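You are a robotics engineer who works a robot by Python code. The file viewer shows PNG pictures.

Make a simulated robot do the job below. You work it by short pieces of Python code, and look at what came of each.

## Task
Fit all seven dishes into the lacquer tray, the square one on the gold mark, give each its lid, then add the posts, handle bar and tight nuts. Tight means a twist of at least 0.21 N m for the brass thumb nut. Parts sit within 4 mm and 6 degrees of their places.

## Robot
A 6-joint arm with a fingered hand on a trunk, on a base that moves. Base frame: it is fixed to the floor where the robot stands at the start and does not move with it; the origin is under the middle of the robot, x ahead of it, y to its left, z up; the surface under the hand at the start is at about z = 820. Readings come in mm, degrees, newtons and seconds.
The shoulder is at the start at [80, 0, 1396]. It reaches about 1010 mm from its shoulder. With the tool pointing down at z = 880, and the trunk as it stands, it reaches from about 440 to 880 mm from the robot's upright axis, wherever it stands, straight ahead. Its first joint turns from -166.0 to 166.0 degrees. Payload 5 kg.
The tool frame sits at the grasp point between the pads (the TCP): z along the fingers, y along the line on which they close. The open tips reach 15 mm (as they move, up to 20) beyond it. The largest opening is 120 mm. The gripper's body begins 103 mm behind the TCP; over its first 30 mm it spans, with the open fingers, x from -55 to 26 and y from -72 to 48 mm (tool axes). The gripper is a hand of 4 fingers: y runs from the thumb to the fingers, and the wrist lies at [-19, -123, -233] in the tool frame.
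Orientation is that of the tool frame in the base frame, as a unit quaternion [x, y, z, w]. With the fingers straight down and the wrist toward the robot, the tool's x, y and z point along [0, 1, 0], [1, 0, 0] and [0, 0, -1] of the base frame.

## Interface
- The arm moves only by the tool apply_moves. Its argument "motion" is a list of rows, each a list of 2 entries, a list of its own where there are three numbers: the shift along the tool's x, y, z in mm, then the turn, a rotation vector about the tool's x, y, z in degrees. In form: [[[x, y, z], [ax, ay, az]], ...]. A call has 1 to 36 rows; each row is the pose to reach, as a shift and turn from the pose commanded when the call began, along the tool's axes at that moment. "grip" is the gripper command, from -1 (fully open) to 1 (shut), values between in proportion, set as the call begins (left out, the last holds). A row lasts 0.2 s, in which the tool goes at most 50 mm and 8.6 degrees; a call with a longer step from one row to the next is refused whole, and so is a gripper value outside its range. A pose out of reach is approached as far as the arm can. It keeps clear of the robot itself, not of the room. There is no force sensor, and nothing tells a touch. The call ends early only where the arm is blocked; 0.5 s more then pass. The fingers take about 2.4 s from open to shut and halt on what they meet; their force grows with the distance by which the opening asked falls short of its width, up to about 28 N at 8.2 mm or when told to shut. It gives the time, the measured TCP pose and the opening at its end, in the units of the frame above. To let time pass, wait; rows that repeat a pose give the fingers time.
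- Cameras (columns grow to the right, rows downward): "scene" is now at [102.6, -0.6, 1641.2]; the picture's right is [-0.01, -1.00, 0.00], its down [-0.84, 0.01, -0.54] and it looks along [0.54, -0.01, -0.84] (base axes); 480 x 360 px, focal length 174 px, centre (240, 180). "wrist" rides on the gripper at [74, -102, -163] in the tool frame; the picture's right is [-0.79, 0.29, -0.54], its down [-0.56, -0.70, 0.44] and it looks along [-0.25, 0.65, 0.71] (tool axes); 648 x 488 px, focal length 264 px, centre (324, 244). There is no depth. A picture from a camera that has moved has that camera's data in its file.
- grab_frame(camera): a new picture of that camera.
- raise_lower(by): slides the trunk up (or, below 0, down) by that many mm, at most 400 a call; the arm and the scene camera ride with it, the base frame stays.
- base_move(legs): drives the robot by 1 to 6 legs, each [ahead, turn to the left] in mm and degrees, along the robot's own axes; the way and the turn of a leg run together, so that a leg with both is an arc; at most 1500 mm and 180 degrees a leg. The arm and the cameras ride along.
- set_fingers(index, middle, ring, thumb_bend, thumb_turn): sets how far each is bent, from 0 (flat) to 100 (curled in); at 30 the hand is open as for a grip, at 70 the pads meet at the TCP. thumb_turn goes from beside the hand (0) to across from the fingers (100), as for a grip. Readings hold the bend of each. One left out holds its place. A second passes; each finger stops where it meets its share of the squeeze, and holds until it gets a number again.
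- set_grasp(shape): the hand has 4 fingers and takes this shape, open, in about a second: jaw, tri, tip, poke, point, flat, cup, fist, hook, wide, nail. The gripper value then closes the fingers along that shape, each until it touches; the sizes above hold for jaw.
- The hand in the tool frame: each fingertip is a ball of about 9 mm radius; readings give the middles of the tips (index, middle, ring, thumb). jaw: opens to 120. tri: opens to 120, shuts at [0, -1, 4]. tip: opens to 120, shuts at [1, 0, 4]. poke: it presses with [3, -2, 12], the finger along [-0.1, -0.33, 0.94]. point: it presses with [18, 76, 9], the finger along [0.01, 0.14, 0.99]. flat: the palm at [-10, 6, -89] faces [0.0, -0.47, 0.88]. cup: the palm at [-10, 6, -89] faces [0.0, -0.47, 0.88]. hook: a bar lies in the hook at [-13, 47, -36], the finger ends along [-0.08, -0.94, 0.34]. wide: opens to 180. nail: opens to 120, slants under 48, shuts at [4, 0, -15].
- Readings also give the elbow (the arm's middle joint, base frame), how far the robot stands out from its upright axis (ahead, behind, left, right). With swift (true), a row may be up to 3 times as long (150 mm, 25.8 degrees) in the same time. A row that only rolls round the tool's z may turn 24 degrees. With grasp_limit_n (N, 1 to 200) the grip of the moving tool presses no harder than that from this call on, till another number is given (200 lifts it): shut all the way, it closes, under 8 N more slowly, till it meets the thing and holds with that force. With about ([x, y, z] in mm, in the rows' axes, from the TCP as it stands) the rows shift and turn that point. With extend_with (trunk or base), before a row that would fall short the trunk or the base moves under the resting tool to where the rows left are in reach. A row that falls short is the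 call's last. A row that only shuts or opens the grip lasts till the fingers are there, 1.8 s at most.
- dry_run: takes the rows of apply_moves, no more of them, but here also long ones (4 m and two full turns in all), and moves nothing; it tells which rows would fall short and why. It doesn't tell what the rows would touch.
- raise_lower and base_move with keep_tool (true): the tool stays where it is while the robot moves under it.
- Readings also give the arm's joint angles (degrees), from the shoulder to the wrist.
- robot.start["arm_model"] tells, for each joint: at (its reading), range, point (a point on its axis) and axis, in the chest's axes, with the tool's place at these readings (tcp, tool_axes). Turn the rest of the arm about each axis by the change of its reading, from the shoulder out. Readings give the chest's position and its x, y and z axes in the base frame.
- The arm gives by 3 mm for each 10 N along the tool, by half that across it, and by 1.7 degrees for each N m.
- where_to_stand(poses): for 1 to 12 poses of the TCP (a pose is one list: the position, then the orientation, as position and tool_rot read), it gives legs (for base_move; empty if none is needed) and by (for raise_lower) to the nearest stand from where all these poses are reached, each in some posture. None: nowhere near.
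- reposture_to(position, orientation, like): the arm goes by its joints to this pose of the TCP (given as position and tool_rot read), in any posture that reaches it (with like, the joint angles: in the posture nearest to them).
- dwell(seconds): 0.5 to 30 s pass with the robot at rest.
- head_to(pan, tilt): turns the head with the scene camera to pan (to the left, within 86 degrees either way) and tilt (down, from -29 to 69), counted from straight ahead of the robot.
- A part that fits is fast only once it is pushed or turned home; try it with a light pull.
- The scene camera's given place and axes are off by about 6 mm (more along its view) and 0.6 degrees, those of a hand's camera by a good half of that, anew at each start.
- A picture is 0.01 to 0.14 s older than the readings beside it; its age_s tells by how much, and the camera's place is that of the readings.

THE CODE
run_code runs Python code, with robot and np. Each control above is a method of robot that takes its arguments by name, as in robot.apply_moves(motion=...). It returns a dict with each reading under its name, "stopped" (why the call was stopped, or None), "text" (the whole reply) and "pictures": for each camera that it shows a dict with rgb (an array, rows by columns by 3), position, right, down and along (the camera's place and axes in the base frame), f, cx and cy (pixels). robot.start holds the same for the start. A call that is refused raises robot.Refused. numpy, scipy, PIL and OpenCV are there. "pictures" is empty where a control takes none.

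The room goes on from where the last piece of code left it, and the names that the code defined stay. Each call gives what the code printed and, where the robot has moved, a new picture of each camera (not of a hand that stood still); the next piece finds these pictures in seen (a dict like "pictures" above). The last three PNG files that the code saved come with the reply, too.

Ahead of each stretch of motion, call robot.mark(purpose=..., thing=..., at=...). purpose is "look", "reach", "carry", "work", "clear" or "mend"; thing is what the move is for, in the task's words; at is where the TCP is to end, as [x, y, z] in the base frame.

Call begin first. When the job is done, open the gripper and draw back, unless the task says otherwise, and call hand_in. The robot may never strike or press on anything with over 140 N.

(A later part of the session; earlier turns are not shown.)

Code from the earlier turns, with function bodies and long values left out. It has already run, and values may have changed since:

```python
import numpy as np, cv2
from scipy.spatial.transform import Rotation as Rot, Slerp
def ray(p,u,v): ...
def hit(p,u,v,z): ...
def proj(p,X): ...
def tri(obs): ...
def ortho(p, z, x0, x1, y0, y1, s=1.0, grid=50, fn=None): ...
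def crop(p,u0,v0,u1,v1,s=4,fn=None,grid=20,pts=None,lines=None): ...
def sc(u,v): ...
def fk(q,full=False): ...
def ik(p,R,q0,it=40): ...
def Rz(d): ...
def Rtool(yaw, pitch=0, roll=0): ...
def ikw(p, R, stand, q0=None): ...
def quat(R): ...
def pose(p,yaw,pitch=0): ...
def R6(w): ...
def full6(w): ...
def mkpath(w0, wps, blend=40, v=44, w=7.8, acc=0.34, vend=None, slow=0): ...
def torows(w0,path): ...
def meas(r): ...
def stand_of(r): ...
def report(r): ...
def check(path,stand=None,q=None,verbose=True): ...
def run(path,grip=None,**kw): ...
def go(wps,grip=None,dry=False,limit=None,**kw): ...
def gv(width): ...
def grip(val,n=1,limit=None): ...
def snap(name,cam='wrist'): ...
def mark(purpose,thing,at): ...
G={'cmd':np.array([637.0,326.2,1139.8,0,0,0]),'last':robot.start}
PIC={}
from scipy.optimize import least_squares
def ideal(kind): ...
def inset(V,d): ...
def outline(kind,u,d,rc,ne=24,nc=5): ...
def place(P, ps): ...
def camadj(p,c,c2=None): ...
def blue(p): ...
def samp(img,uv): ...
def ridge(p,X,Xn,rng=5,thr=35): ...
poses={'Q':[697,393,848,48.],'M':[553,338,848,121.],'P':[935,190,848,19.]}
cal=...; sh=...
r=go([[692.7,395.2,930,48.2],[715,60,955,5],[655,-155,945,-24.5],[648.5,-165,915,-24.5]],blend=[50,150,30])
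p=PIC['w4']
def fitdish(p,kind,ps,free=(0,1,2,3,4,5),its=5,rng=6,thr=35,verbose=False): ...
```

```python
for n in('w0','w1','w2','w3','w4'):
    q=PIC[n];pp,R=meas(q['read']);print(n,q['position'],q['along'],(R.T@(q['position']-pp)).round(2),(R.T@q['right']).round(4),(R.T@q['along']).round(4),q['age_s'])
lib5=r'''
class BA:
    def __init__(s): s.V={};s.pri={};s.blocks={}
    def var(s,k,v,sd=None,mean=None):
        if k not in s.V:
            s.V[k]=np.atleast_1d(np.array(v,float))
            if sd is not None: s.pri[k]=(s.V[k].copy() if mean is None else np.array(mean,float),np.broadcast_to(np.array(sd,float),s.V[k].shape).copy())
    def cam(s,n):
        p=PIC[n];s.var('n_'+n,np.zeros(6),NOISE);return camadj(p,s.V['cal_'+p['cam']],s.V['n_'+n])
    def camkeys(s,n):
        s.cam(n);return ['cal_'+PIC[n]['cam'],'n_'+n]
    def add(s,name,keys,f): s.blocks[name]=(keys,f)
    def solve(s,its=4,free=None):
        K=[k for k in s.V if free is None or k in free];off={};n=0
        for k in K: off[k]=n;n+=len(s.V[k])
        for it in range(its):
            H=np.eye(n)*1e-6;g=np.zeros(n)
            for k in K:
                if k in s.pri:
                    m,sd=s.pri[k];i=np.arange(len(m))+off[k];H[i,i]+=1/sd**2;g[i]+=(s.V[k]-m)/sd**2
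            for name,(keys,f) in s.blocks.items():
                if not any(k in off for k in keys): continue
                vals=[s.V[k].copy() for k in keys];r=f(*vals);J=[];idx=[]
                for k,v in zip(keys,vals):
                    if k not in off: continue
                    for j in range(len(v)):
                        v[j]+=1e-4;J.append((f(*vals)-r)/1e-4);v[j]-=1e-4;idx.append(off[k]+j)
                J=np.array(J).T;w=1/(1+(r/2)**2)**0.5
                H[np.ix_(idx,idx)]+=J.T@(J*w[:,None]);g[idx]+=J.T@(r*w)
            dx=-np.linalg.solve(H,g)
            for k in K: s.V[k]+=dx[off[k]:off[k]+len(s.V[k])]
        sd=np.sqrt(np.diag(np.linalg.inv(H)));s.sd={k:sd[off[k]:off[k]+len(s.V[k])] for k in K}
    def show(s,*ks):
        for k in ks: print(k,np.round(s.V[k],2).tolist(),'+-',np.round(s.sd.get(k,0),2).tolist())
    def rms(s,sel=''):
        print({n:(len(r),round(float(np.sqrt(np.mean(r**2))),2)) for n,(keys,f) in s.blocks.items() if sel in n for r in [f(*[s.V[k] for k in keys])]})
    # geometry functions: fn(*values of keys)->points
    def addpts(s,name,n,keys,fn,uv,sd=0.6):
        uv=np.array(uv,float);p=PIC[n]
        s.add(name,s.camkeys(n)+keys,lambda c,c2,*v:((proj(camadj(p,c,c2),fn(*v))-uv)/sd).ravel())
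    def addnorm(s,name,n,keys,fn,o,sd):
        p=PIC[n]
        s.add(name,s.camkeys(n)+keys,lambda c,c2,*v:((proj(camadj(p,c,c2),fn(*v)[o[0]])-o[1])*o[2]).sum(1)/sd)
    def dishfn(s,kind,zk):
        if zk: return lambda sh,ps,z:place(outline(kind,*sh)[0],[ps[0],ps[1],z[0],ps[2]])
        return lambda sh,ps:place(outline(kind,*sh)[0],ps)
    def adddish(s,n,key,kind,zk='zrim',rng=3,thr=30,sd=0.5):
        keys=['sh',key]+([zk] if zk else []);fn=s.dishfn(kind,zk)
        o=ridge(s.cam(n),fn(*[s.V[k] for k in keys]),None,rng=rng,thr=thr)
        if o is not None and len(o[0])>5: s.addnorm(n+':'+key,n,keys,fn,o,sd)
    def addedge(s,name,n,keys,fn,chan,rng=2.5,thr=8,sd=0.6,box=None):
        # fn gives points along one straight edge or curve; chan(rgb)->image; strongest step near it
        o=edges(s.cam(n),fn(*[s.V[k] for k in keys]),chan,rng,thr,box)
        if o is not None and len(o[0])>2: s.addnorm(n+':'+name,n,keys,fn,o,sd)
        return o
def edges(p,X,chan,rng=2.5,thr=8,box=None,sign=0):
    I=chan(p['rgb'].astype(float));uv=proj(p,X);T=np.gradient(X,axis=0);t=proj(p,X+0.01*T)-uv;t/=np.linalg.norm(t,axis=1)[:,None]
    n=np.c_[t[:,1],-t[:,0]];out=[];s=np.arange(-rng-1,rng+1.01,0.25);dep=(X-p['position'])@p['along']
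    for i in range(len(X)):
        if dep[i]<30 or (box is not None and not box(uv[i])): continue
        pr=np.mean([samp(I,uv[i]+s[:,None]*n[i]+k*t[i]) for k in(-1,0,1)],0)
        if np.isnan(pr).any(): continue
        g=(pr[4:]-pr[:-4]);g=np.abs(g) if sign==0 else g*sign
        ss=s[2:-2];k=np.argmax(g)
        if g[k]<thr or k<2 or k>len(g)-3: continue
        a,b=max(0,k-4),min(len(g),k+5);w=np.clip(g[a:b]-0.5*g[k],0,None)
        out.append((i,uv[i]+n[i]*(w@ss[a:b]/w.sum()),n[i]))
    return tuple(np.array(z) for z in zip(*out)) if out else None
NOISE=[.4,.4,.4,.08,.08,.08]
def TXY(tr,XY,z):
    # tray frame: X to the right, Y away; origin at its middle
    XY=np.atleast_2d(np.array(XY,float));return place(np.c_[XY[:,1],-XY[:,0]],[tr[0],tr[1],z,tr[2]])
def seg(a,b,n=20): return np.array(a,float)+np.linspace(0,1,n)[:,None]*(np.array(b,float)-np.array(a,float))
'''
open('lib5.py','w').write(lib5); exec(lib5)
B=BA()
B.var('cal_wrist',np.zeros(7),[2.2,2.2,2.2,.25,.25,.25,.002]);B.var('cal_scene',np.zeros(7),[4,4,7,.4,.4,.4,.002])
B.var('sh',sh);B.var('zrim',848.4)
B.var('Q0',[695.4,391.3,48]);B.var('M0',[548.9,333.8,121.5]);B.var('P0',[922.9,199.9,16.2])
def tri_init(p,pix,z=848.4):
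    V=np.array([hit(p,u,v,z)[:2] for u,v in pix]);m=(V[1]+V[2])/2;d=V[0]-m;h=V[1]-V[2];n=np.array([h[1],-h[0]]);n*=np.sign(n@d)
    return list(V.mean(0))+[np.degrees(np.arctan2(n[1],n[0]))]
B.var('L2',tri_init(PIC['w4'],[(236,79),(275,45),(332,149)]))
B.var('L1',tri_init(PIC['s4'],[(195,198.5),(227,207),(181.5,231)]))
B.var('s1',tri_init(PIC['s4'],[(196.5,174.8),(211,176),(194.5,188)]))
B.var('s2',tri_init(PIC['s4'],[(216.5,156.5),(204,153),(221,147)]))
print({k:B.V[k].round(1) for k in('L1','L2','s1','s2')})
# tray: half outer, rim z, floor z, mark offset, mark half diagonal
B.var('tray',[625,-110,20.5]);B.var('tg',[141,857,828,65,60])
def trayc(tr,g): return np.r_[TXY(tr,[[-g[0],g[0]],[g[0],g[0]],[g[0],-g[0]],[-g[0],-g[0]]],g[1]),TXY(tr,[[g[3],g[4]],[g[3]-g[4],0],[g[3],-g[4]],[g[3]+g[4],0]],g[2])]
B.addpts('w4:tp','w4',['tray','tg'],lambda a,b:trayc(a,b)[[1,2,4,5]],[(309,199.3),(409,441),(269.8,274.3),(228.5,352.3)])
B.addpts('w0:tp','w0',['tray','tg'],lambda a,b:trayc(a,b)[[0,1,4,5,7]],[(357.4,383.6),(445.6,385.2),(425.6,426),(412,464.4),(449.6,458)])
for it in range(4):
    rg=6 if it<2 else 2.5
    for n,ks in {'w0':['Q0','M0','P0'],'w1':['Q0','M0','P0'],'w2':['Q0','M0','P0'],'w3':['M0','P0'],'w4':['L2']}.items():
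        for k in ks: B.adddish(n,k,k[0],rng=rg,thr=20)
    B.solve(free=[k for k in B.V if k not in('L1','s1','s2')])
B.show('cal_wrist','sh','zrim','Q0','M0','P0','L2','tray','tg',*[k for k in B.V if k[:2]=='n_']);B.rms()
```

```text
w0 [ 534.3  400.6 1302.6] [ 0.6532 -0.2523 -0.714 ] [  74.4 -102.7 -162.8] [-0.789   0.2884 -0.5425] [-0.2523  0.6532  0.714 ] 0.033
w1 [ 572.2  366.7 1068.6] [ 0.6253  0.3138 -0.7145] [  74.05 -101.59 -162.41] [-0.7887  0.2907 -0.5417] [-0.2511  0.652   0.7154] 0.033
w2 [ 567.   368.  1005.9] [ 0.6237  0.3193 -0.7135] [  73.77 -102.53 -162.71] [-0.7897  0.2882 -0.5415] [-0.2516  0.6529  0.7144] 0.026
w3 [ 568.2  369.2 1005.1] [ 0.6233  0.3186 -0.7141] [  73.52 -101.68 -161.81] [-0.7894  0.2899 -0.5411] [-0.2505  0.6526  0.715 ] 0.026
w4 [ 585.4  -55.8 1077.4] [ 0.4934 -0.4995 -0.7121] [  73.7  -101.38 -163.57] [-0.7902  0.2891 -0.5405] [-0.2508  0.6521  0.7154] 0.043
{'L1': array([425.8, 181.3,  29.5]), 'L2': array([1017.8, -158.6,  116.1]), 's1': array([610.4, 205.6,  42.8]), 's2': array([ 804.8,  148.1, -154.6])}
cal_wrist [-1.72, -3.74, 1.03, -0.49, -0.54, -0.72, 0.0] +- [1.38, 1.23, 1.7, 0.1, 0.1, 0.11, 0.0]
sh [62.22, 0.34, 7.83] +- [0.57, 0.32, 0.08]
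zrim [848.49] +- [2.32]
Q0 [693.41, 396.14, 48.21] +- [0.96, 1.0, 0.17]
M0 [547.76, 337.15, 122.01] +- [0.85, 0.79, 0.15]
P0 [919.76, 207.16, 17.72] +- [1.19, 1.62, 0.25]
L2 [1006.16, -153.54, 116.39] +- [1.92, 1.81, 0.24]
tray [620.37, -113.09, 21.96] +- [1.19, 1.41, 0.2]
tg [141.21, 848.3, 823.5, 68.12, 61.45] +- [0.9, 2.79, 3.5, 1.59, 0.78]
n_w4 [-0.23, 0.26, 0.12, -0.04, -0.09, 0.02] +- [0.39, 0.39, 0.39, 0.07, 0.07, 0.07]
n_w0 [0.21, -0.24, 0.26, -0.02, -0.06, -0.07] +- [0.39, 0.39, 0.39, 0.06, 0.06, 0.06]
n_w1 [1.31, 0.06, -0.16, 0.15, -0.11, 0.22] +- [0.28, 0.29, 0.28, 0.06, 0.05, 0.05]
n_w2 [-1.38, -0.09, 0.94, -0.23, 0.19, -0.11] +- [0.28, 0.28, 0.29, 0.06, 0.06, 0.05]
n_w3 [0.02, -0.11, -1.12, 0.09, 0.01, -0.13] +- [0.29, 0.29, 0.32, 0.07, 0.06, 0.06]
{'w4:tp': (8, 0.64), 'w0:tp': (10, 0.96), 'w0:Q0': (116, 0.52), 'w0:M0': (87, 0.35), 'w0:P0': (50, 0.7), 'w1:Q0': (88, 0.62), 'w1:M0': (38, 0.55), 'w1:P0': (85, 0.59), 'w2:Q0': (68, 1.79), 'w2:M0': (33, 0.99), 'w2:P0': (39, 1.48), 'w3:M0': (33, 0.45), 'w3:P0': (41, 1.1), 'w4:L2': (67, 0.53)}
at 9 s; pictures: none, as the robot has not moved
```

```python
def proj(p,X):
    X=np.asarray(X,float)-np.array(p['position'])
    a=X@np.array(p['along']);x=(X@np.array(p['right']))/a;y=(X@np.array(p['down']))/a
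    k=1+p.get('k1',0)*np.minimum(x*x+y*y,3)
    return np.stack([p['cx']+p['f']*x*k,p['cy']+p['f']*y*k],-1)
def ray(p,u,v):
    x0=(u-p['cx'])/p['f'];y0=(v-p['cy'])/p['f'];x,y=x0,y0
    for _ in range(8):
        k=1+p.get('k1',0)*(x*x+y*y);x,y=x0/k,y0/k
    d=np.array(p['along'])+np.array(p['right'])*x+np.array(p['down'])*y
    return d/np.linalg.norm(d)
_ca=camadj
def camadj(p,c,c2=None):
    q=_ca(p,c,c2)
    if len(c)>7:q['k1']=c[7]
    return q
for c in('cal_wrist','cal_scene'):
    B.V[c]=np.r_[B.V[c][:7],0];m,sd=B.pri[c];B.pri[c]=(np.r_[m[:7],0],np.r_[sd[:6],0.01,0.02])
NOISE=[.7,.7,.7,.15,.15,.15]
for k in B.pri:
    if k[:2]=='n_':B.pri[k]=(np.zeros(6),np.array(NOISE))
for it in range(3):
    for n,ks in {'w0':['Q0','M0','P0'],'w1':['Q0','M0','P0'],'w2':['Q0','M0','P0'],'w3':['M0','P0'],'w4':['L2']}.items():
        for k in ks: B.adddish(n,k,k[0],rng=2.5,thr=20)
    B.solve(free=[k for k in B.V if k not in('L1','s1','s2')])
B.show('cal_wrist','sh','zrim','Q0','M0','P0','L2','tray','tg',*[k for k in B.V if k[:2]=='n_']);B.rms();print(B.V['cal_wrist'][6:],B.sd['cal_wrist'][6:])
```

```text
cal_wrist [-2.13, -1.93, -0.41, -0.51, -0.38, -0.59, 0.01, 0.01] +- [1.53, 1.4, 1.82, 0.12, 0.12, 0.14, 0.0, 0.0]
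sh [63.03, 1.07, 7.83] +- [0.63, 0.35, 0.09]
zrim [847.97] +- [2.45]
Q0 [693.05, 394.0, 48.03] +- [1.33, 1.38, 0.2]
M0 [548.07, 335.67, 121.76] +- [1.15, 1.11, 0.18]
P0 [918.13, 205.86, 17.02] +- [1.75, 2.08, 0.28]
L2 [1004.4, -154.84, 116.06] +- [2.5, 2.46, 0.29]
tray [619.59, -112.61, 21.84] +- [1.53, 1.81, 0.24]
tg [140.18, 847.97, 822.8, 67.82, 61.2] +- [1.04, 2.96, 3.94, 1.73, 0.86]
n_w4 [-0.44, 0.41, 0.08, 0.06, -0.24, 0.12] +- [0.67, 0.68, 0.66, 0.12, 0.12, 0.13]
n_w0 [0.53, -0.63, 0.36, -0.11, -0.1, -0.08] +- [0.66, 0.65, 0.67, 0.1, 0.1, 0.09]
n_w1 [1.51, 0.22, -0.42, 0.1, -0.15, 0.19] +- [0.46, 0.49, 0.43, 0.1, 0.09, 0.08]
n_w2 [-1.97, 0.01, 1.7, -0.35, 0.34, -0.27] +- [0.46, 0.48, 0.48, 0.1, 0.09, 0.08]
n_w3 [0.16, -0.2, -1.76, 0.12, 0.03, -0.17] +- [0.47, 0.5, 0.53, 0.12, 0.1, 0.09]
{'w4:tp': (8, 0.42), 'w0:tp': (10, 0.94), 'w0:Q0': (116, 0.49), 'w0:M0': (87, 0.42), 'w0:P0': (52, 0.53), 'w1:Q0': (88, 0.64), 'w1:M0': (38, 0.58), 'w1:P0': (86, 0.49), 'w2:Q0': (68, 1.57), 'w2:M0': (33, 1.06), 'w2:P0': (38, 1.31), 'w3:M0': (33, 0.4), 'w3:P0': (41, 0.82), 'w4:L2': (68, 0.54)}
[0.00737025 0.00628045] [0.0031573  0.00126508]
at 9 s; pictures: none, as the robot has not moved
```

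```python
def dl(k,zk='zrim'):
    X=B.dishfn(k[0],zk)(B.V['sh'],B.V[k],*([B.V[zk]] if zk else []));return np.r_[X,X[:1]]
crop(B.cam('w2'),0,200,600,488,2.5,'a.png',lines=[dl(k) for k in('Q0','M0','P0')])
for nm in('w2:Q0','w2:M0','w2:P0','w1:Q0'):
    keys,f=B.blocks[nm];print(nm,(f(*[B.V[k] for k in keys])*.5).round(1))
```

```text
w2:Q0 [ 0.1  0.1  0.1  0.  -0.1 -0.1 -0.1 -0.2 -0.2 -0.  -0.  -0.   0.  -0.1
 -0.   0.1  0.2  0.3  0.2  0.3  0.3  0.3  0.3  0.2  0.1  0.1  0.1 -0.
  0.1 -0.2 -1.6 -1.  -1.3 -1.8 -1.8 -1.9 -1.7 -1.6 -1.7 -1.7 -1.6 -1.6
 -1.5 -1.9 -0.3 -1.1 -1.  -0.7 -0.2  0.4 -0.1 -0.2 -0.  -0.1 -0.   0.1
  0.  -0.  -0.1 -0.2 -0.   0.2  0.3  0.1 -0.1  0.1  0.1  0.3]
w2:M0 [-0.6 -0.5 -0.5 -0.5 -0.4 -0.5 -0.6 -0.4 -0.2 -0.6 -1.1 -0.8 -0.7 -0.6
 -0.5 -0.6 -0.6 -0.6 -0.6 -0.6 -0.6 -0.6 -0.5 -0.6 -0.5 -0.4 -0.3 -0.2
 -0.3 -0.4 -0.   0.1  0.3]
w2:P0 [1.1 0.4 0.4 0.4 0.3 0.4 0.3 0.1 0.1 0.1 0.2 0.5 1.2 1.2 1.2 1.1 1.3 1.2
 1.2 0.7 0.3 0.1 0.2 0.1 0.7 0.6 0.5 0.5 0.4 0.5 0.6 0.6 0.5 0.4 0.4 0.4
 0.4 0.2]
w1:Q0 [-0.1  0.   0.1  0.2  0.1  0.2  0.2  0.1  0.   0.1  0.   0.1  0.1  0.
  0.1  0.1  0.1  0.2  0.1  0.   0.  -0.1 -0.1 -0.2 -0.2 -0.3 -0.3 -0.4
 -0.5 -0.5 -0.3  0.1  0.4  0.3  0.6  0.6  0.6  0.8  0.7  0.7  0.7  0.8
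  0.7  0.6  0.6  0.6  0.6  0.7  0.6  0.5  0.5  0.3 -0.2  0.1  0.2  0.2
  0.2  0.2  0.1  0.   0.   0.1  0.  -0.1 -0.1 -0.  -0.  -0.1 -0.1 -0.
 -0.  -0.  -0.1 -0.1 -0.   0.   0.  -0.   0.   0.   0.   0.  -0.  -0.
 -0.1 -0.1 -0.1 -0.1]
at 9 s; pictures: a.png
```

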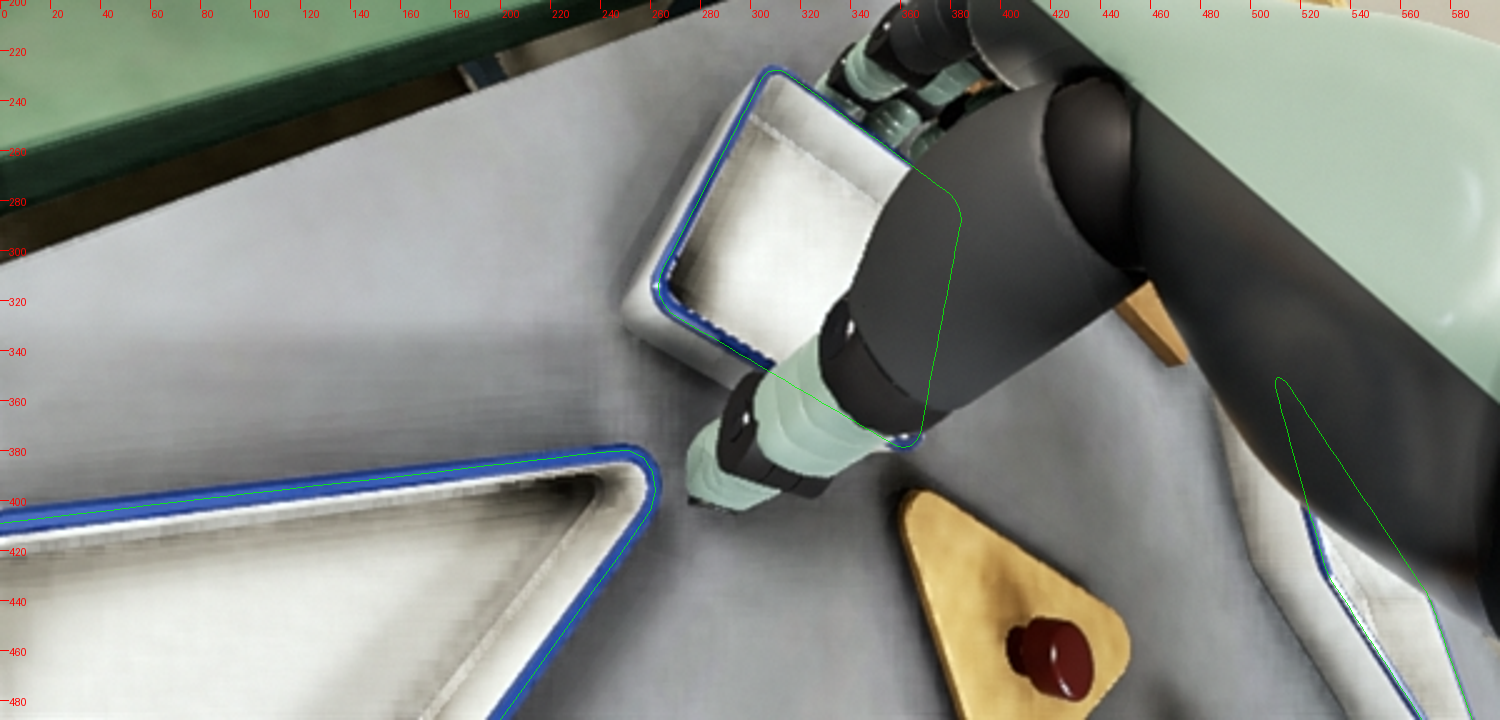

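```python
g2=cv2.cvtColor(PIC['w2']['rgb'],cv2.COLOR_RGB2GRAY);g3=cv2.cvtColor(PIC['w3']['rgb'],cv2.COLOR_RGB2GRAY)
pts=np.float32([[258,390],[365,398],[420,463],[449,465],[373,158],[345,100],[306,102],[490,145],[472,345],[192,232],[308,229],[263,315],[320,68],[530,432],[400,182]])
q,stt,err=cv2.calcOpticalFlowPyrLK(g2,g3,pts,None,winSize=(15,15),maxLevel=1)
for a,b in zip(pts,q): print(a,(b-a).round(2))
def mk(names,sep):
    B=BA()
    B.var('cal_wrist',np.zeros(8),[2.2,2.2,2.2,.25,.25,.25,.002,0.0005])
    for k,v in {'Q0':[695.4,391.3,48],'M0':[548.9,333.8,121.5],'P0':[922.9,199.9,16.2]}.items():
        B.var(k,v);B.var('sh'+k,[65,2,7.85],[5,.01,1]);B.var('z'+k,848.4)
    for it in range(5):
        for n,ks in names.items():
            for k in ks:
                keys=['sh'+k,k,'z'+k];fn=B.dishfn(k[0],'z')
                o=ridge(B.cam(n),fn(*[B.V[a] for a in keys]),None,rng=5 if it<2 else 2.5,thr=25)
                B.addnorm(n+':'+k,n,keys,fn,o,0.4)
        B.solve()
    B.show(*B.V);B.rms();return B
B2=mk({'w0':['Q0','M0','P0'],'w1':['Q0','M0','P0'],'w2':['Q0','M0','P0']},1)
```

```text
[258. 390.] [-0.98  1.32]
[365. 398.] [-0.49  0.24]
[420. 463.] [-0.55  1.41]
[449. 465.] [0.04 0.62]
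[373. 158.] [-0.78  0.54]
[345. 100.] [-1.02  0.54]
[306. 102.] [-0.62  0.68]
[490. 145.] [-0.4   0.68]
[472. 345.] [0.13 0.46]
[192. 232.] [0.04 0.27]
[308. 229.] [-1.07  1.99]
[263. 315.] [-2.77  2.6 ]
[320.  68.] [-0.74  0.64]
[530. 432.] [-0.2   0.71]
[400. 182.] [-0.31  0.03]
cal_wrist [-0.49, 1.65, -1.38, 0.08, 0.27, -0.13, -0.0, 0.0] +- [1.71, 1.63, 1.88, 0.17, 0.16, 0.2, 0.0, 0.0]
Q0 [694.51, 391.27, 47.68] +- [1.62, 1.56, 0.27]
shQ0 [64.79, 2.0, 8.69] +- [0.27, 0.01, 0.23]
zQ0 [852.39] +- [2.51]
M0 [549.76, 332.69, 121.41] +- [1.54, 1.55, 0.27]
shM0 [65.86, 2.0, 7.84] +- [0.28, 0.01, 0.1]
zM0 [843.16] +- [2.67]
P0 [929.75, 194.86, 16.01] +- [2.79, 2.77, 0.37]
shP0 [68.37, 2.0, 8.97] +- [0.48, 0.01, 0.34]
zP0 [846.66] +- [2.78]
n_w0 [-0.57, 0.23, 0.3, -0.04, -0.05, -0.15] +- [0.67, 0.67, 0.68, 0.12, 0.12, 0.11]
n_w1 [2.04, -0.38, -1.36, 0.07, -0.21, 0.1] +- [0.51, 0.54, 0.48, 0.11, 0.1, 0.09]
n_w2 [-1.52, 0.32, 0.92, -0.01, 0.36, 0.0] +- [0.55, 0.55, 0.54, 0.11, 0.11, 0.09]
{'w0:Q0': (116, 0.35), 'w0:M0': (87, 0.31), 'w0:P0': (21, 0.29), 'w1:Q0': (87, 0.75), 'w1:M0': (38, 0.57), 'w1:P0': (75, 0.57), 'w2:Q0': (66, 1.21), 'w2:M0': (34, 0.6), 'w2:P0': (33, 1.16)}
at 9 s; pictures: none, as the robot has not moved
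```

```python
q=seen['wrist'];print(q['position'],q['along'],PIC['w4']['position'],PIC['w4']['along'])
ga=cv2.cvtColor(PIC['w4']['rgb'],cv2.COLOR_RGB2GRAY);gb=cv2.cvtColor(q['rgb'],cv2.COLOR_RGB2GRAY)
pts=np.float32([[309,199],[409,441],[228,352],[138,42],[275,45],[313,171],[260,315],[308,229]])
print((cv2.calcOpticalFlowPyrLK(ga,gb,pts,None,winSize=(15,15),maxLevel=1)[0]-pts).round(2))
NOISE=[8,8,8,1.5,1.5,1.5]
B2=mk({'w0':['Q0','M0','P0'],'w1':['Q0','M0','P0'],'w2':['Q0','M0','P0']},1)
for nm in('w2:Q0','w2:M0','w2:P0','w1:Q0'):
    keys,f=B2.blocks[nm];print(nm,(f(*[B2.V[k] for k in keys])*.4).round(1))
NOISE=[.7,.7,.7,.15,.15,.15]
```

```text
[ 585.4  -55.8 1077.4] [ 0.4934 -0.4995 -0.7121] [ 585.4  -55.8 1077.4] [ 0.4934 -0.4995 -0.7121]
[[ 0.22 -0.2 ]
 [ 0.14 -0.36]
 [ 0.22 -0.07]
 [ 0.04 -0.11]
 [ 0.01 -0.01]
 [ 0.01  0.13]
 [ 0.01  0.31]
 [ 0.25  0.2 ]]
cal_wrist [-0.14, 0.17, -0.21, -0.0, 0.03, -0.02, -0.0, 0.0] +- [2.18, 2.17, 2.18, 0.24, 0.24, 0.25, 0.0, 0.0]
Q0 [692.36, 389.94, 47.7] +- [6.27, 5.54, 0.9]
shQ0 [63.47, 2.0, 8.46] +- [1.62, 0.01, 0.31]
zQ0 [858.02] +- [8.84]
M0 [551.09, 332.06, 121.45] +- [5.23, 5.29, 0.9]
shM0 [65.07, 2.0, 7.78] +- [1.65, 0.01, 0.23]
zM0 [845.72] +- [9.13]
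P0 [926.64, 195.77, 16.52] +- [11.93, 9.3, 0.95]
shP0 [66.74, 2.0, 8.18] +- [1.76, 0.01, 0.4]
zP0 [849.19] +- [9.21]
n_w0 [-7.12, 0.43, 2.19, -0.18, 0.81, -0.74] +- [5.27, 5.39, 6.1, 0.59, 0.53, 0.67]
n_w1 [5.67, -1.93, -3.34, -0.53, -0.58, -0.04] +- [4.72, 4.8, 4.8, 0.54, 0.47, 0.65]
n_w2 [-0.4, 3.72, -1.62, 0.69, 0.74, 0.05] +- [4.98, 5.03, 5.2, 0.53, 0.46, 0.64]
{'w0:Q0': (116, 0.36), 'w0:M0': (87, 0.28), 'w0:P0': (24, 0.27), 'w1:Q0': (87, 0.58), 'w1:M0': (38, 0.48), 'w1:P0': (75, 0.59), 'w2:Q0': (66, 1.17), 'w2:M0': (33, 0.49), 'w2:P0': (34, 1.15)}
w2:Q0 [ 0.2  0.3  0.3  0.  -0.3 -0.3 -0.3 -0.5 -0.4 -0.2 -0.2 -0.2 -0.1 -0.2
 -0.2 -0.   0.1  0.2  0.2  0.2  0.3  0.3  0.3  0.2  0.2  0.2  0.1  0.2
  0.1  0.3  0.4  0.5  0.3 -0.5 -0.5 -0.6 -0.5 -0.4 -0.4 -0.4 -0.4 -0.5
 -0.2  0.4 -0.5 -1.3 -1.8 -2.  -0.3 -0.4 -0.2 -0.3 -0.2 -0.1 -0.1 -0.1
 -0.2 -0.3 -0.1  0.2  0.2  0.1 -0.1  0.1  0.1  0.3]
w2:M0 [-0.3 -0.1 -0.  -0.   0.1  0.2  0.1  0.3  0.6  0.2 -0.3 -0.2 -0.1 -0.
  0.1 -0.  -0.1 -0.1 -0.1 -0.1 -0.1 -0.2 -0.2 -0.2 -0.2 -0.2 -0.1 -0.
 -0.2 -0.3 -0.2 -0.1 -0.1]
w2:P0 [ 0.3 -0.4 -0.3 -0.2 -0.2 -0.1 -0.1 -0.2 -0.2 -0.2 -0.1  0.7  0.9  1.1
  1.1  0.6  0.5  0.4  0.5  0.6 -0.2 -0.1 -0.1 -0.1 -0.  -0.   0.2  0.3
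  0.4  0.3  0.4  0.5  0.6  0.6]
w1:Q0 [ 0.1  0.3  0.5  0.5  0.2  0.1  0.2  0.   0.   0.  -0.   0.   0.  -0.
  0.  -0.   0.1  0.1  0.  -0.1 -0.1 -0.2 -0.2 -0.3 -0.3 -0.4 -0.4 -0.5
 -0.6 -0.6 -0.3  0.2  0.3  0.1  0.2  0.2  0.4  0.5  0.4  0.4  0.4  0.4
  0.4  0.3  0.3  0.3  0.3  0.4  0.4  0.3  0.2  0.  -0.1  0.1  0.1  0.1
  0.   0.   0.   0.1  0.2  0.1 -0.  -0.1 -0.  -0.  -0.1 -0.  -0.   0.
 -0.  -0.1 -0.  -0.   0.1  0.1  0.   0.1  0.1  0.1  0.1  0.   0.   0.
  0.   0.  -0. ]
at 9 s; pictures: none, as the robot has not moved
```

```python
D=[]
for n,ks in {'w1':['Q0','M0'],'w2':['Q0','M0','P0'],'w3':['M0']}.items():
    for k in ks:
        c=B2.cam(n) if n!='w3' else B.cam(n);BB=B2 if n!='w3' else B
        shp=B2.V['sh'+k] if n!='w3' else B.V['sh'];z=B2.V['z'+k][0] if n!='w3' else B.V['zrim'][0]
        O,N=outline(k[0],*shp);v=BB.V[k];X=place(O,[v[0],v[1],z,v[2]]);N3=place(N,[0,0,0,v[2]])
        o=ridge(c,X,None,rng=3,thr=30)
        for i,uv,nn,w in zip(*o):
            d=c['position']-X[i];a=np.arctan2(d[2],d@N3[i]);e=-np.sin(a)*N3[i]+np.array([0,0,np.cos(a)])
            ppm=abs((proj(c,X[i]+e)-proj(c,X[i]))@nn)
            D.append((np.degrees(a),w/ppm,ppm))
D=np.array(D)
for a in range(20,170,10):
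    m=(D[:,0]>=a)&(D[:,0]<a+10)
    if m.any(): print(a,m.sum(),np.median(D[m,1]).round(2),np.median(D[m,2]).round(2))
crop(PIC['w3'],200,370,280,450,12,'a.png');crop(PIC['w4'],240,280,320,360,12,'b.png')
```

```text
20 11 3.79 1.09
30 5 4.26 1.05
60 14 2.92 1.77
70 48 3.08 1.43
80 28 3.15 1.19
90 76 3.22 2.16
100 31 2.98 1.88
110 12 3.27 1.03
120 31 3.25 1.0
130 19 2.73 1.21
160 3 2.87 1.09
at 9 s; pictures: a.png, b.png
```

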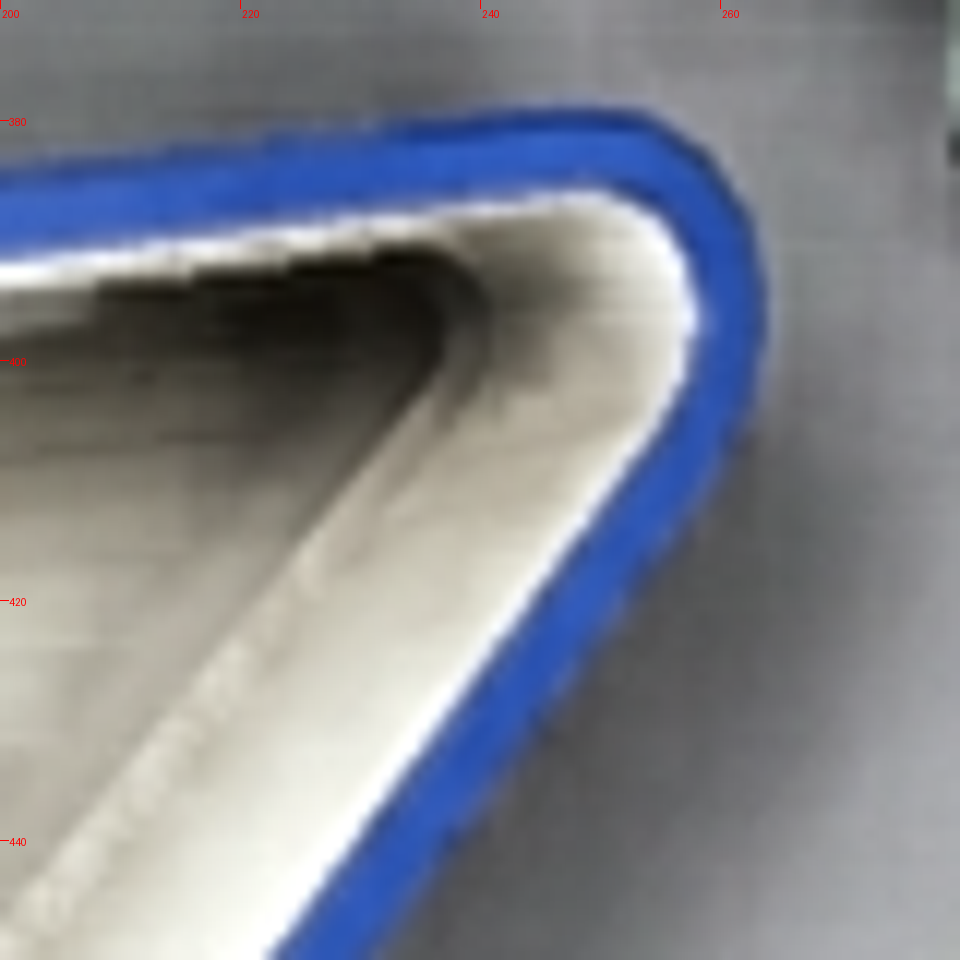

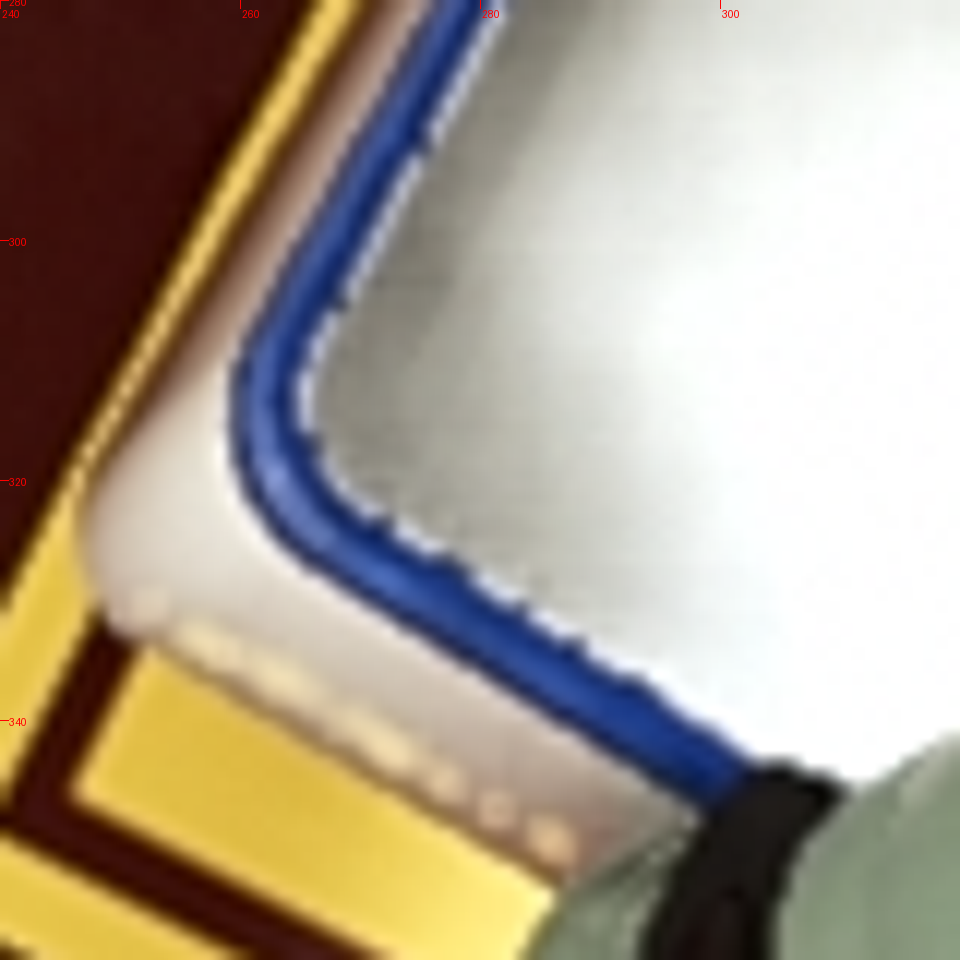

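```python
def blue(p):
    a=p['rgb'].astype(float);return 220*(a[...,2]-a[...,0])/(a[...,2]+a[...,0]+60)
for c in('cal_wrist','cal_scene'):
    B.V[c][6:]=0;m,sd=B.pri[c];B.pri[c]=(m,np.r_[sd[:6],0.001,0.0005])
B.pri['sh']=(np.array([65,3,8.]),np.array([5,1.5,2]))
B.blocks={k:v for k,v in B.blocks.items() if 'tp' in k}
lum=lambda a:a.mean(-1);grn=lambda a:a[...,1];yel=lambda a:a[...,1]*2-a[...,2]*1.0
def tedge(i,j,a,b,n=12): return lambda tr,g:(lambda C:seg(C[i]+(C[j]-C[i])*a,C[i]+(C[j]-C[i])*b,n))(trayc(tr,g))
DV={'w0':['Q0','M0','P0','s1'],'w1':['Q0','M0','P0'],'w2':['Q0','M0','P0'],'w4':['L2'],'s4':['M0','P0','L1','L2','s1','s2'],'s0':['P0','L2','s1','s2']}
B.addpts('s0:tp','s0',['tray','tg'],lambda a,b:trayc(a,b)[[0,1,2,4,5,6,7]],[(150+u/6,90+v/6) for u,v in[(456,449),(718,368),(864,594),(682,456),(652,537),(745,567),(777,483)]],0.8)
for it in range(4):
    for n,ks in DV.items():
        for k in ks: B.adddish(n,k,k[0],rng=(4 if it<2 else 2.5) if n[0]=='w' else 1.5,thr=25 if n[0]=='w' else 12,sd=1.5 if n[0]=='w' else 2.5)
    B.addedge('e01','w4',['tray','tg'],tedge(0,1,0.5,0.75),grn,sd=1)
    B.addedge('e01b','w4',['tray','tg'],tedge(0,1,0.12,0.25,6),grn,sd=1)
    B.addedge('e12','w4',['tray','tg'],tedge(1,2,0.03,0.2,6),grn,sd=1)
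    B.addedge('e12b','w4',['tray','tg'],tedge(1,2,0.8,0.97,6),grn,sd=1)
    B.addedge('e23','w4',['tray','tg'],tedge(2,3,0.03,0.18,6),grn,sd=1)
    B.addedge('m45','w4',['tray','tg'],tedge(4,5,0.1,0.9),grn,rng=1.5,sd=1)
    B.addedge('m56','w4',['tray','tg'],tedge(5,6,0.08,0.45,8),grn,rng=1.5,sd=1)
    B.addedge('e01','w0',['tray','tg'],tedge(0,1,0.1,0.9),grn,sd=1)
    B.addedge('e12','w0',['tray','tg'],tedge(1,2,0.05,0.35),grn,sd=1)
    B.addedge('m45','w0',['tray','tg'],tedge(4,5,0.1,0.9),grn,rng=1.2,sd=1)
    B.addedge('m47','w0',['tray','tg'],tedge(4,7,0.1,0.9),grn,rng=1.2,sd=1)
    B.solve()
B.show(*B.V);B.rms()
def traylines():
    C=trayc(B.V['tray'],B.V['tg']);return [C[[0,1,2,3,0]],C[[4,5,6,7,4]]]
crop(B.cam('w4'),0,30,480,488,2.5,'a.png',lines=traylines()+[dl('L2')])
crop(B.cam('s4'),150,100,310,240,7,'b.png',lines=traylines()+[dl(k) for k in DV['s4']])
```

```text
cal_wrist [-0.63, 1.12, -1.27, -0.19, 0.19, -0.33, -0.0, -0.0] +- [1.54, 1.48, 1.74, 0.15, 0.16, 0.16, 0.0, 0.0]
cal_scene [1.88, 0.72, -0.37, -0.18, 0.29, -0.04, -0.0, -0.0] +- [3.57, 3.55, 6.24, 0.25, 0.25, 0.36, 0.0, 0.0]
sh [63.66, 1.43, 7.89] +- [1.26, 0.72, 0.26]
zrim [852.38] +- [2.76]
Q0 [693.97, 390.52, 47.76] +- [1.43, 1.42, 0.33]
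M0 [548.27, 332.91, 121.55] +- [1.15, 1.15, 0.25]
P0 [918.06, 201.63, 15.95] +- [2.75, 2.47, 0.84]
L2 [1005.51, -158.77, 116.38] +- [3.82, 2.6, 0.7]
L1 [425.83, 181.31, 29.54] +- [1000.0, 1000.0, 1000.0]
s1 [601.1, 199.79, 40.27] +- [1.33, 1.48, 0.81]
s2 [804.81, 148.12, -154.62] +- [1000.0, 1000.0, 1000.0]
tray [616.86, -114.96, 21.5] +- [1.48, 1.68, 0.23]
tg [139.43, 854.53, 832.02, 66.34, 60.71] +- [0.82, 2.68, 2.99, 1.05, 0.62]
n_w4 [-0.22, 0.08, 0.03, 0.05, -0.05, 0.03] +- [0.68, 0.68, 0.69, 0.13, 0.13, 0.12]
n_w0 [-0.06, -0.02, -0.03, 0.02, -0.0, -0.1] +- [0.67, 0.66, 0.68, 0.11, 0.11, 0.11]
n_w1 [1.05, 0.34, -0.4, 0.09, -0.1, 0.1] +- [0.56, 0.57, 0.57, 0.12, 0.12, 0.12]
n_w2 [-0.83, -0.28, 0.27, -0.24, 0.23, -0.15] +- [0.58, 0.57, 0.59, 0.13, 0.12, 0.11]
n_w3 [0.0, -0.0, -0.0, 0.0, 0.0, -0.0] +- [0.7, 0.7, 0.7, 0.15, 0.15, 0.15]
n_s0 [0.06, 0.02, -0.0, -0.03, 0.04, -0.01] +- [0.7, 0.7, 0.7, 0.14, 0.14, 0.15]
n_s4 [0.0, 0.0, 0.0, 0.0, 0.0, 0.0] +- [0.7, 0.7, 0.7, 0.15, 0.15, 0.15]
{'w4:tp': (8, 0.43), 'w0:tp': (10, 0.45), 's0:tp': (14, 0.83), 'w0:Q0': (116, 0.22), 'w0:M0': (87, 0.17), 'w0:s1': (57, 0.15), 'w1:Q0': (88, 0.3), 'w1:M0': (37, 0.36), 'w1:P0': (66, 0.21), 'w2:Q0': (67, 0.47), 'w2:M0': (33, 0.39), 'w2:P0': (21, 0.51), 'w4:L2': (49, 0.09), 'w4:e01': (12, 0.2), 'w4:e12': (6, 0.47), 'w4:e12b': (6, 0.33), 'w4:m45': (12, 0.15), 'w4:m56': (8, 0.07), 'w0:e01': (11, 0.33), 'w0:e12': (12, 0.12), 'w0:m47': (12, 0.09), 'w4:e01b': (4, 0.09), 'w4:e23': (5, 0.26), 'w0:m45': (12, 0.1)}
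at 9 s; pictures: a.png, b.png
```

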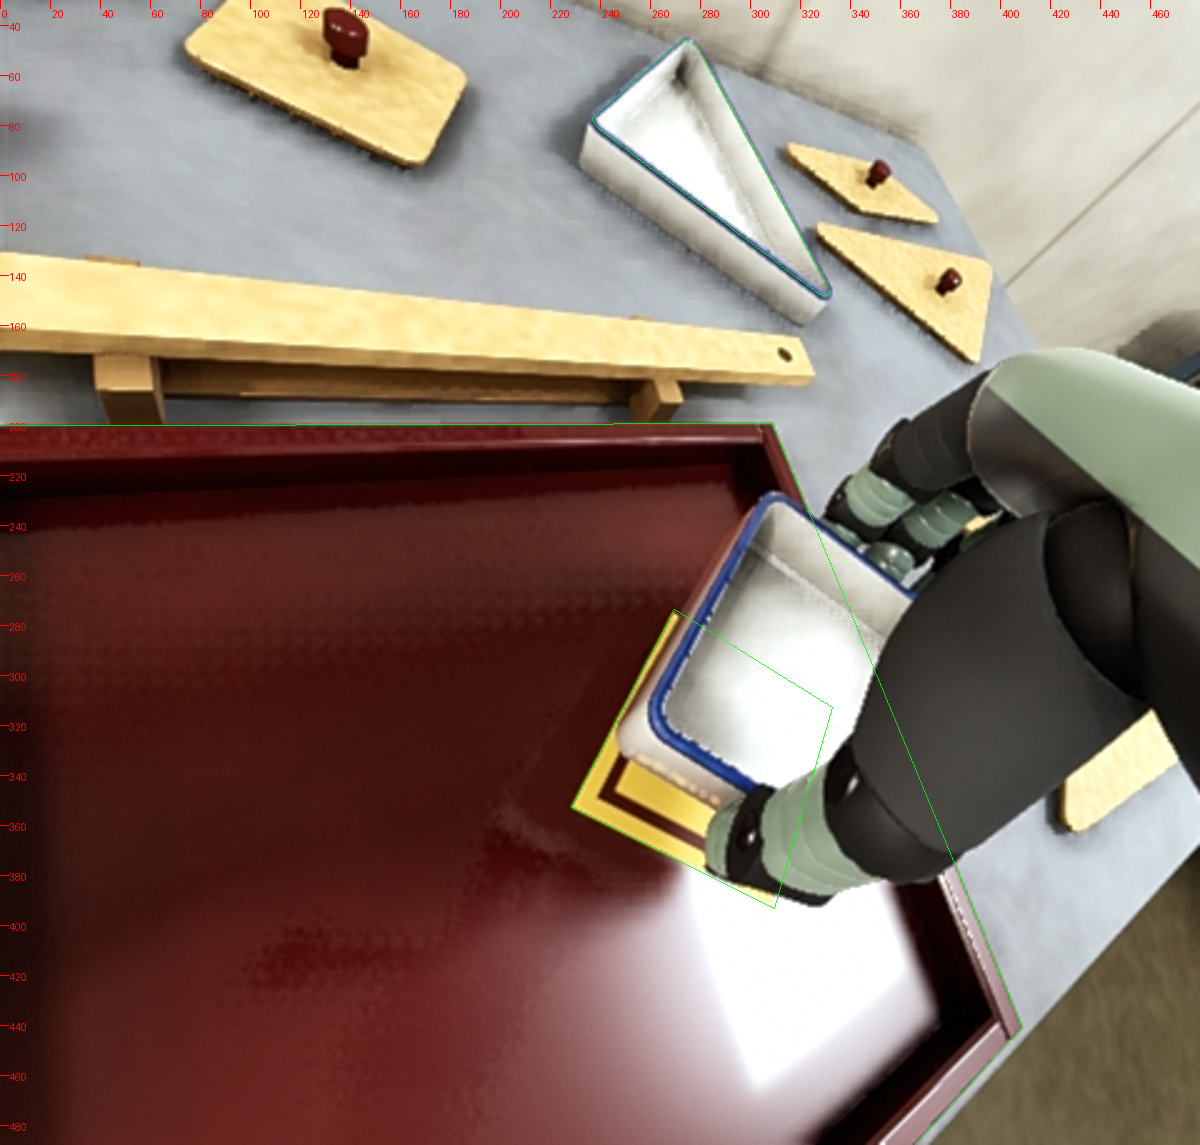

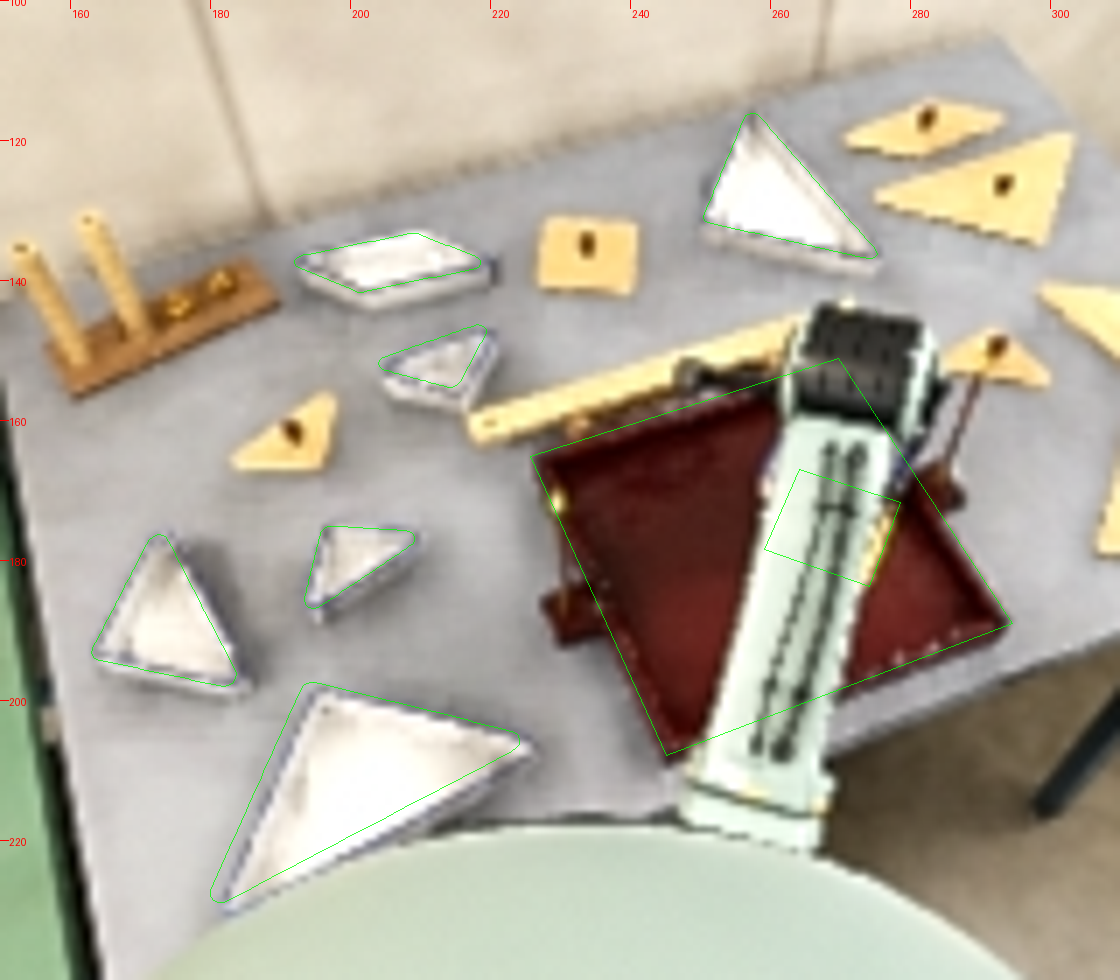

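```python
def dlz(k,dz,zk='zrim',out=0):
    v=B.V[k];s_=B.V['sh'];X=place(outline(k[0],s_[0],s_[1]-out,s_[2]+out)[0],[v[0],v[1],B.V[zk][0]+dz,v[2]]);return np.r_[X,X[:1]]
crop(B.cam('w4'),220,60,350,170,8,'a.png',lines=[dlz('L2',-28),dlz('L2',-34)])
crop(B.cam('w2'),235,270,335,370,9,'b.png',lines=[dlz('Q0',-28),dlz('Q0',-34)])
sh=B.V['sh']
def inhand(n,kind,ps,free=(0,1,2,3,4,5),**kw):
    q=fitdish(B.cam(n),kind,ps,free=free,verbose=True,**kw);return q
def tcp_of(n):
    # tool pose implied by the corrected picture pose
    p=camadj(PIC[n],np.zeros(6),B.V['n_'+n]);Rc=np.array([p['right'],p['down'],p['along']]).T
    R=Rc@CAMR.T;return p['position']-R@CAMP,R
ms=[(meas(PIC[n]['read']),PIC[n]) for n in PIC if n[0]=='w']
CAMP=np.mean([R.T@(q['position']-pp) for (pp,R),q in ms],0)
CAMR=Rot.from_matrix(np.mean([R.T@np.array([q['right'],q['down'],q['along']]).T for (pp,R),q in ms],0)).as_matrix()
print(CAMP,tcp_of('w4')[0],tcp_of('w2')[0])
for z in(919,921,923):
    inhand('w4','Q',[646,-171,z,-25],free=(0,1,3,4,5))
print(TXY(B.V['tray'],[66.2,0],832))
```

```text
[  73.88936489 -101.97477584 -162.66157333] [ 648.56701608 -165.00830027  914.85377867] [690.4963314  394.34432441 843.25078809]
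Q [ 6.470e+02 -1.712e+02  9.190e+02 -2.560e+01 -3.000e-01 -2.800e+00] n 61 rms 0.16 sd [0.08 0.11 0.15 0.36 0.21]
Q [ 6.462e+02 -1.704e+02  9.210e+02 -2.580e+01 -2.000e-01 -1.600e+00] n 61 rms 0.15 sd [0.08 0.1  0.14 0.34 0.2 ]
Q [ 6.453e+02 -1.696e+02  9.230e+02 -2.610e+01 -1.000e-01 -5.000e-01] n 61 rms 0.17 sd [0.08 0.1  0.14 0.33 0.2 ]
[[ 641.12422509 -176.5573801   832.        ]]
at 9 s; pictures: a.png, b.png
```

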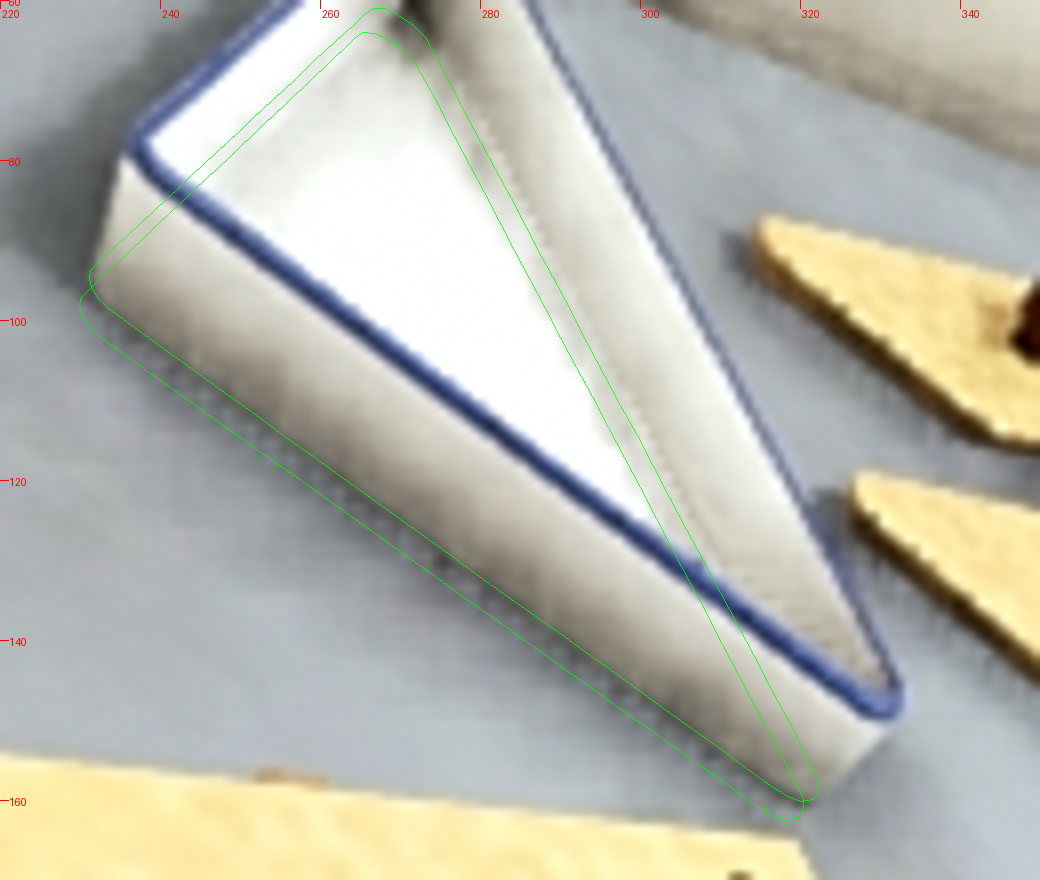

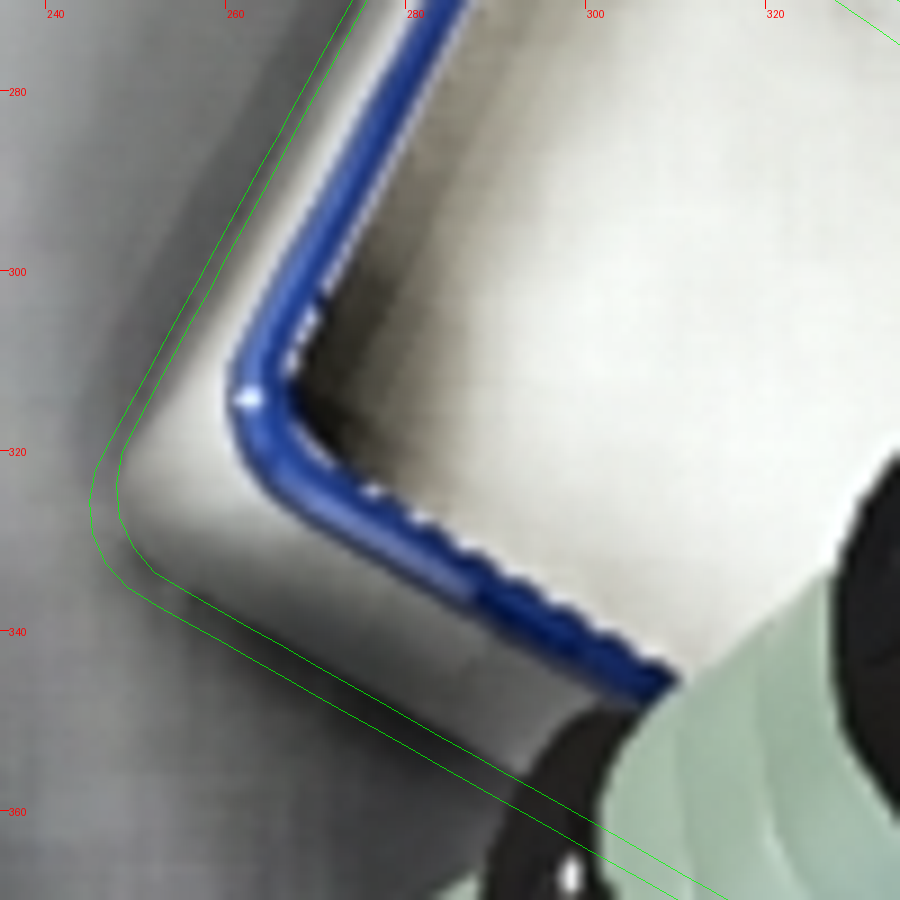

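```python
r=go([[644.2,-171.9,873,-22.7]])
r=robot.set_fingers(index=70,middle=70,ring=5,thumb_bend=70);G['last']=r;report(r);print(r['fingertips'],r['bend'])
p=snap('w5')
crop(B.cam('w5'),0,0,648,488,2,'a.png',grid=50,lines=traylines())
```

```text
rows 4 ik err 0.0 qmin [ 17.  14.   0.  99.  -5. -82.   5.] qmax [ 18.  16.   0. 102.  -3. -76.   7.] maxstep 2.4
t 10.6 pos [ 641.4 -171.6  873.7] err [-2.8  0.3  0.7] roterr [ 0.1   0.06 -0.14] w 85.2 q [17.9, 13.9, 0.0, 98.9, -3.0, -75.9, 4.7] chest [1.1, -0.4, 1395.3] stopped None
t 11.6 pos [ 641.5 -171.6  873.9] err [-2.7  0.3  0.9] roterr [ 0.1   0.06 -0.14] w 88.7 q [17.9, 13.9, 0.0, 99.0, -3.0, -75.9, 4.8] chest [1.1, -0.5, 1395.3] stopped None
[[7.5, 51.2, 4.7], [-14.4, 51.0, 4.6], [-39.1, 76.6, -4.4], [-0.2, -53.4, 3.7]] [42.0, 42.0, 26.0, 42.0, 99.0]
at 12 s; pictures: scene, wrist, a.png
```

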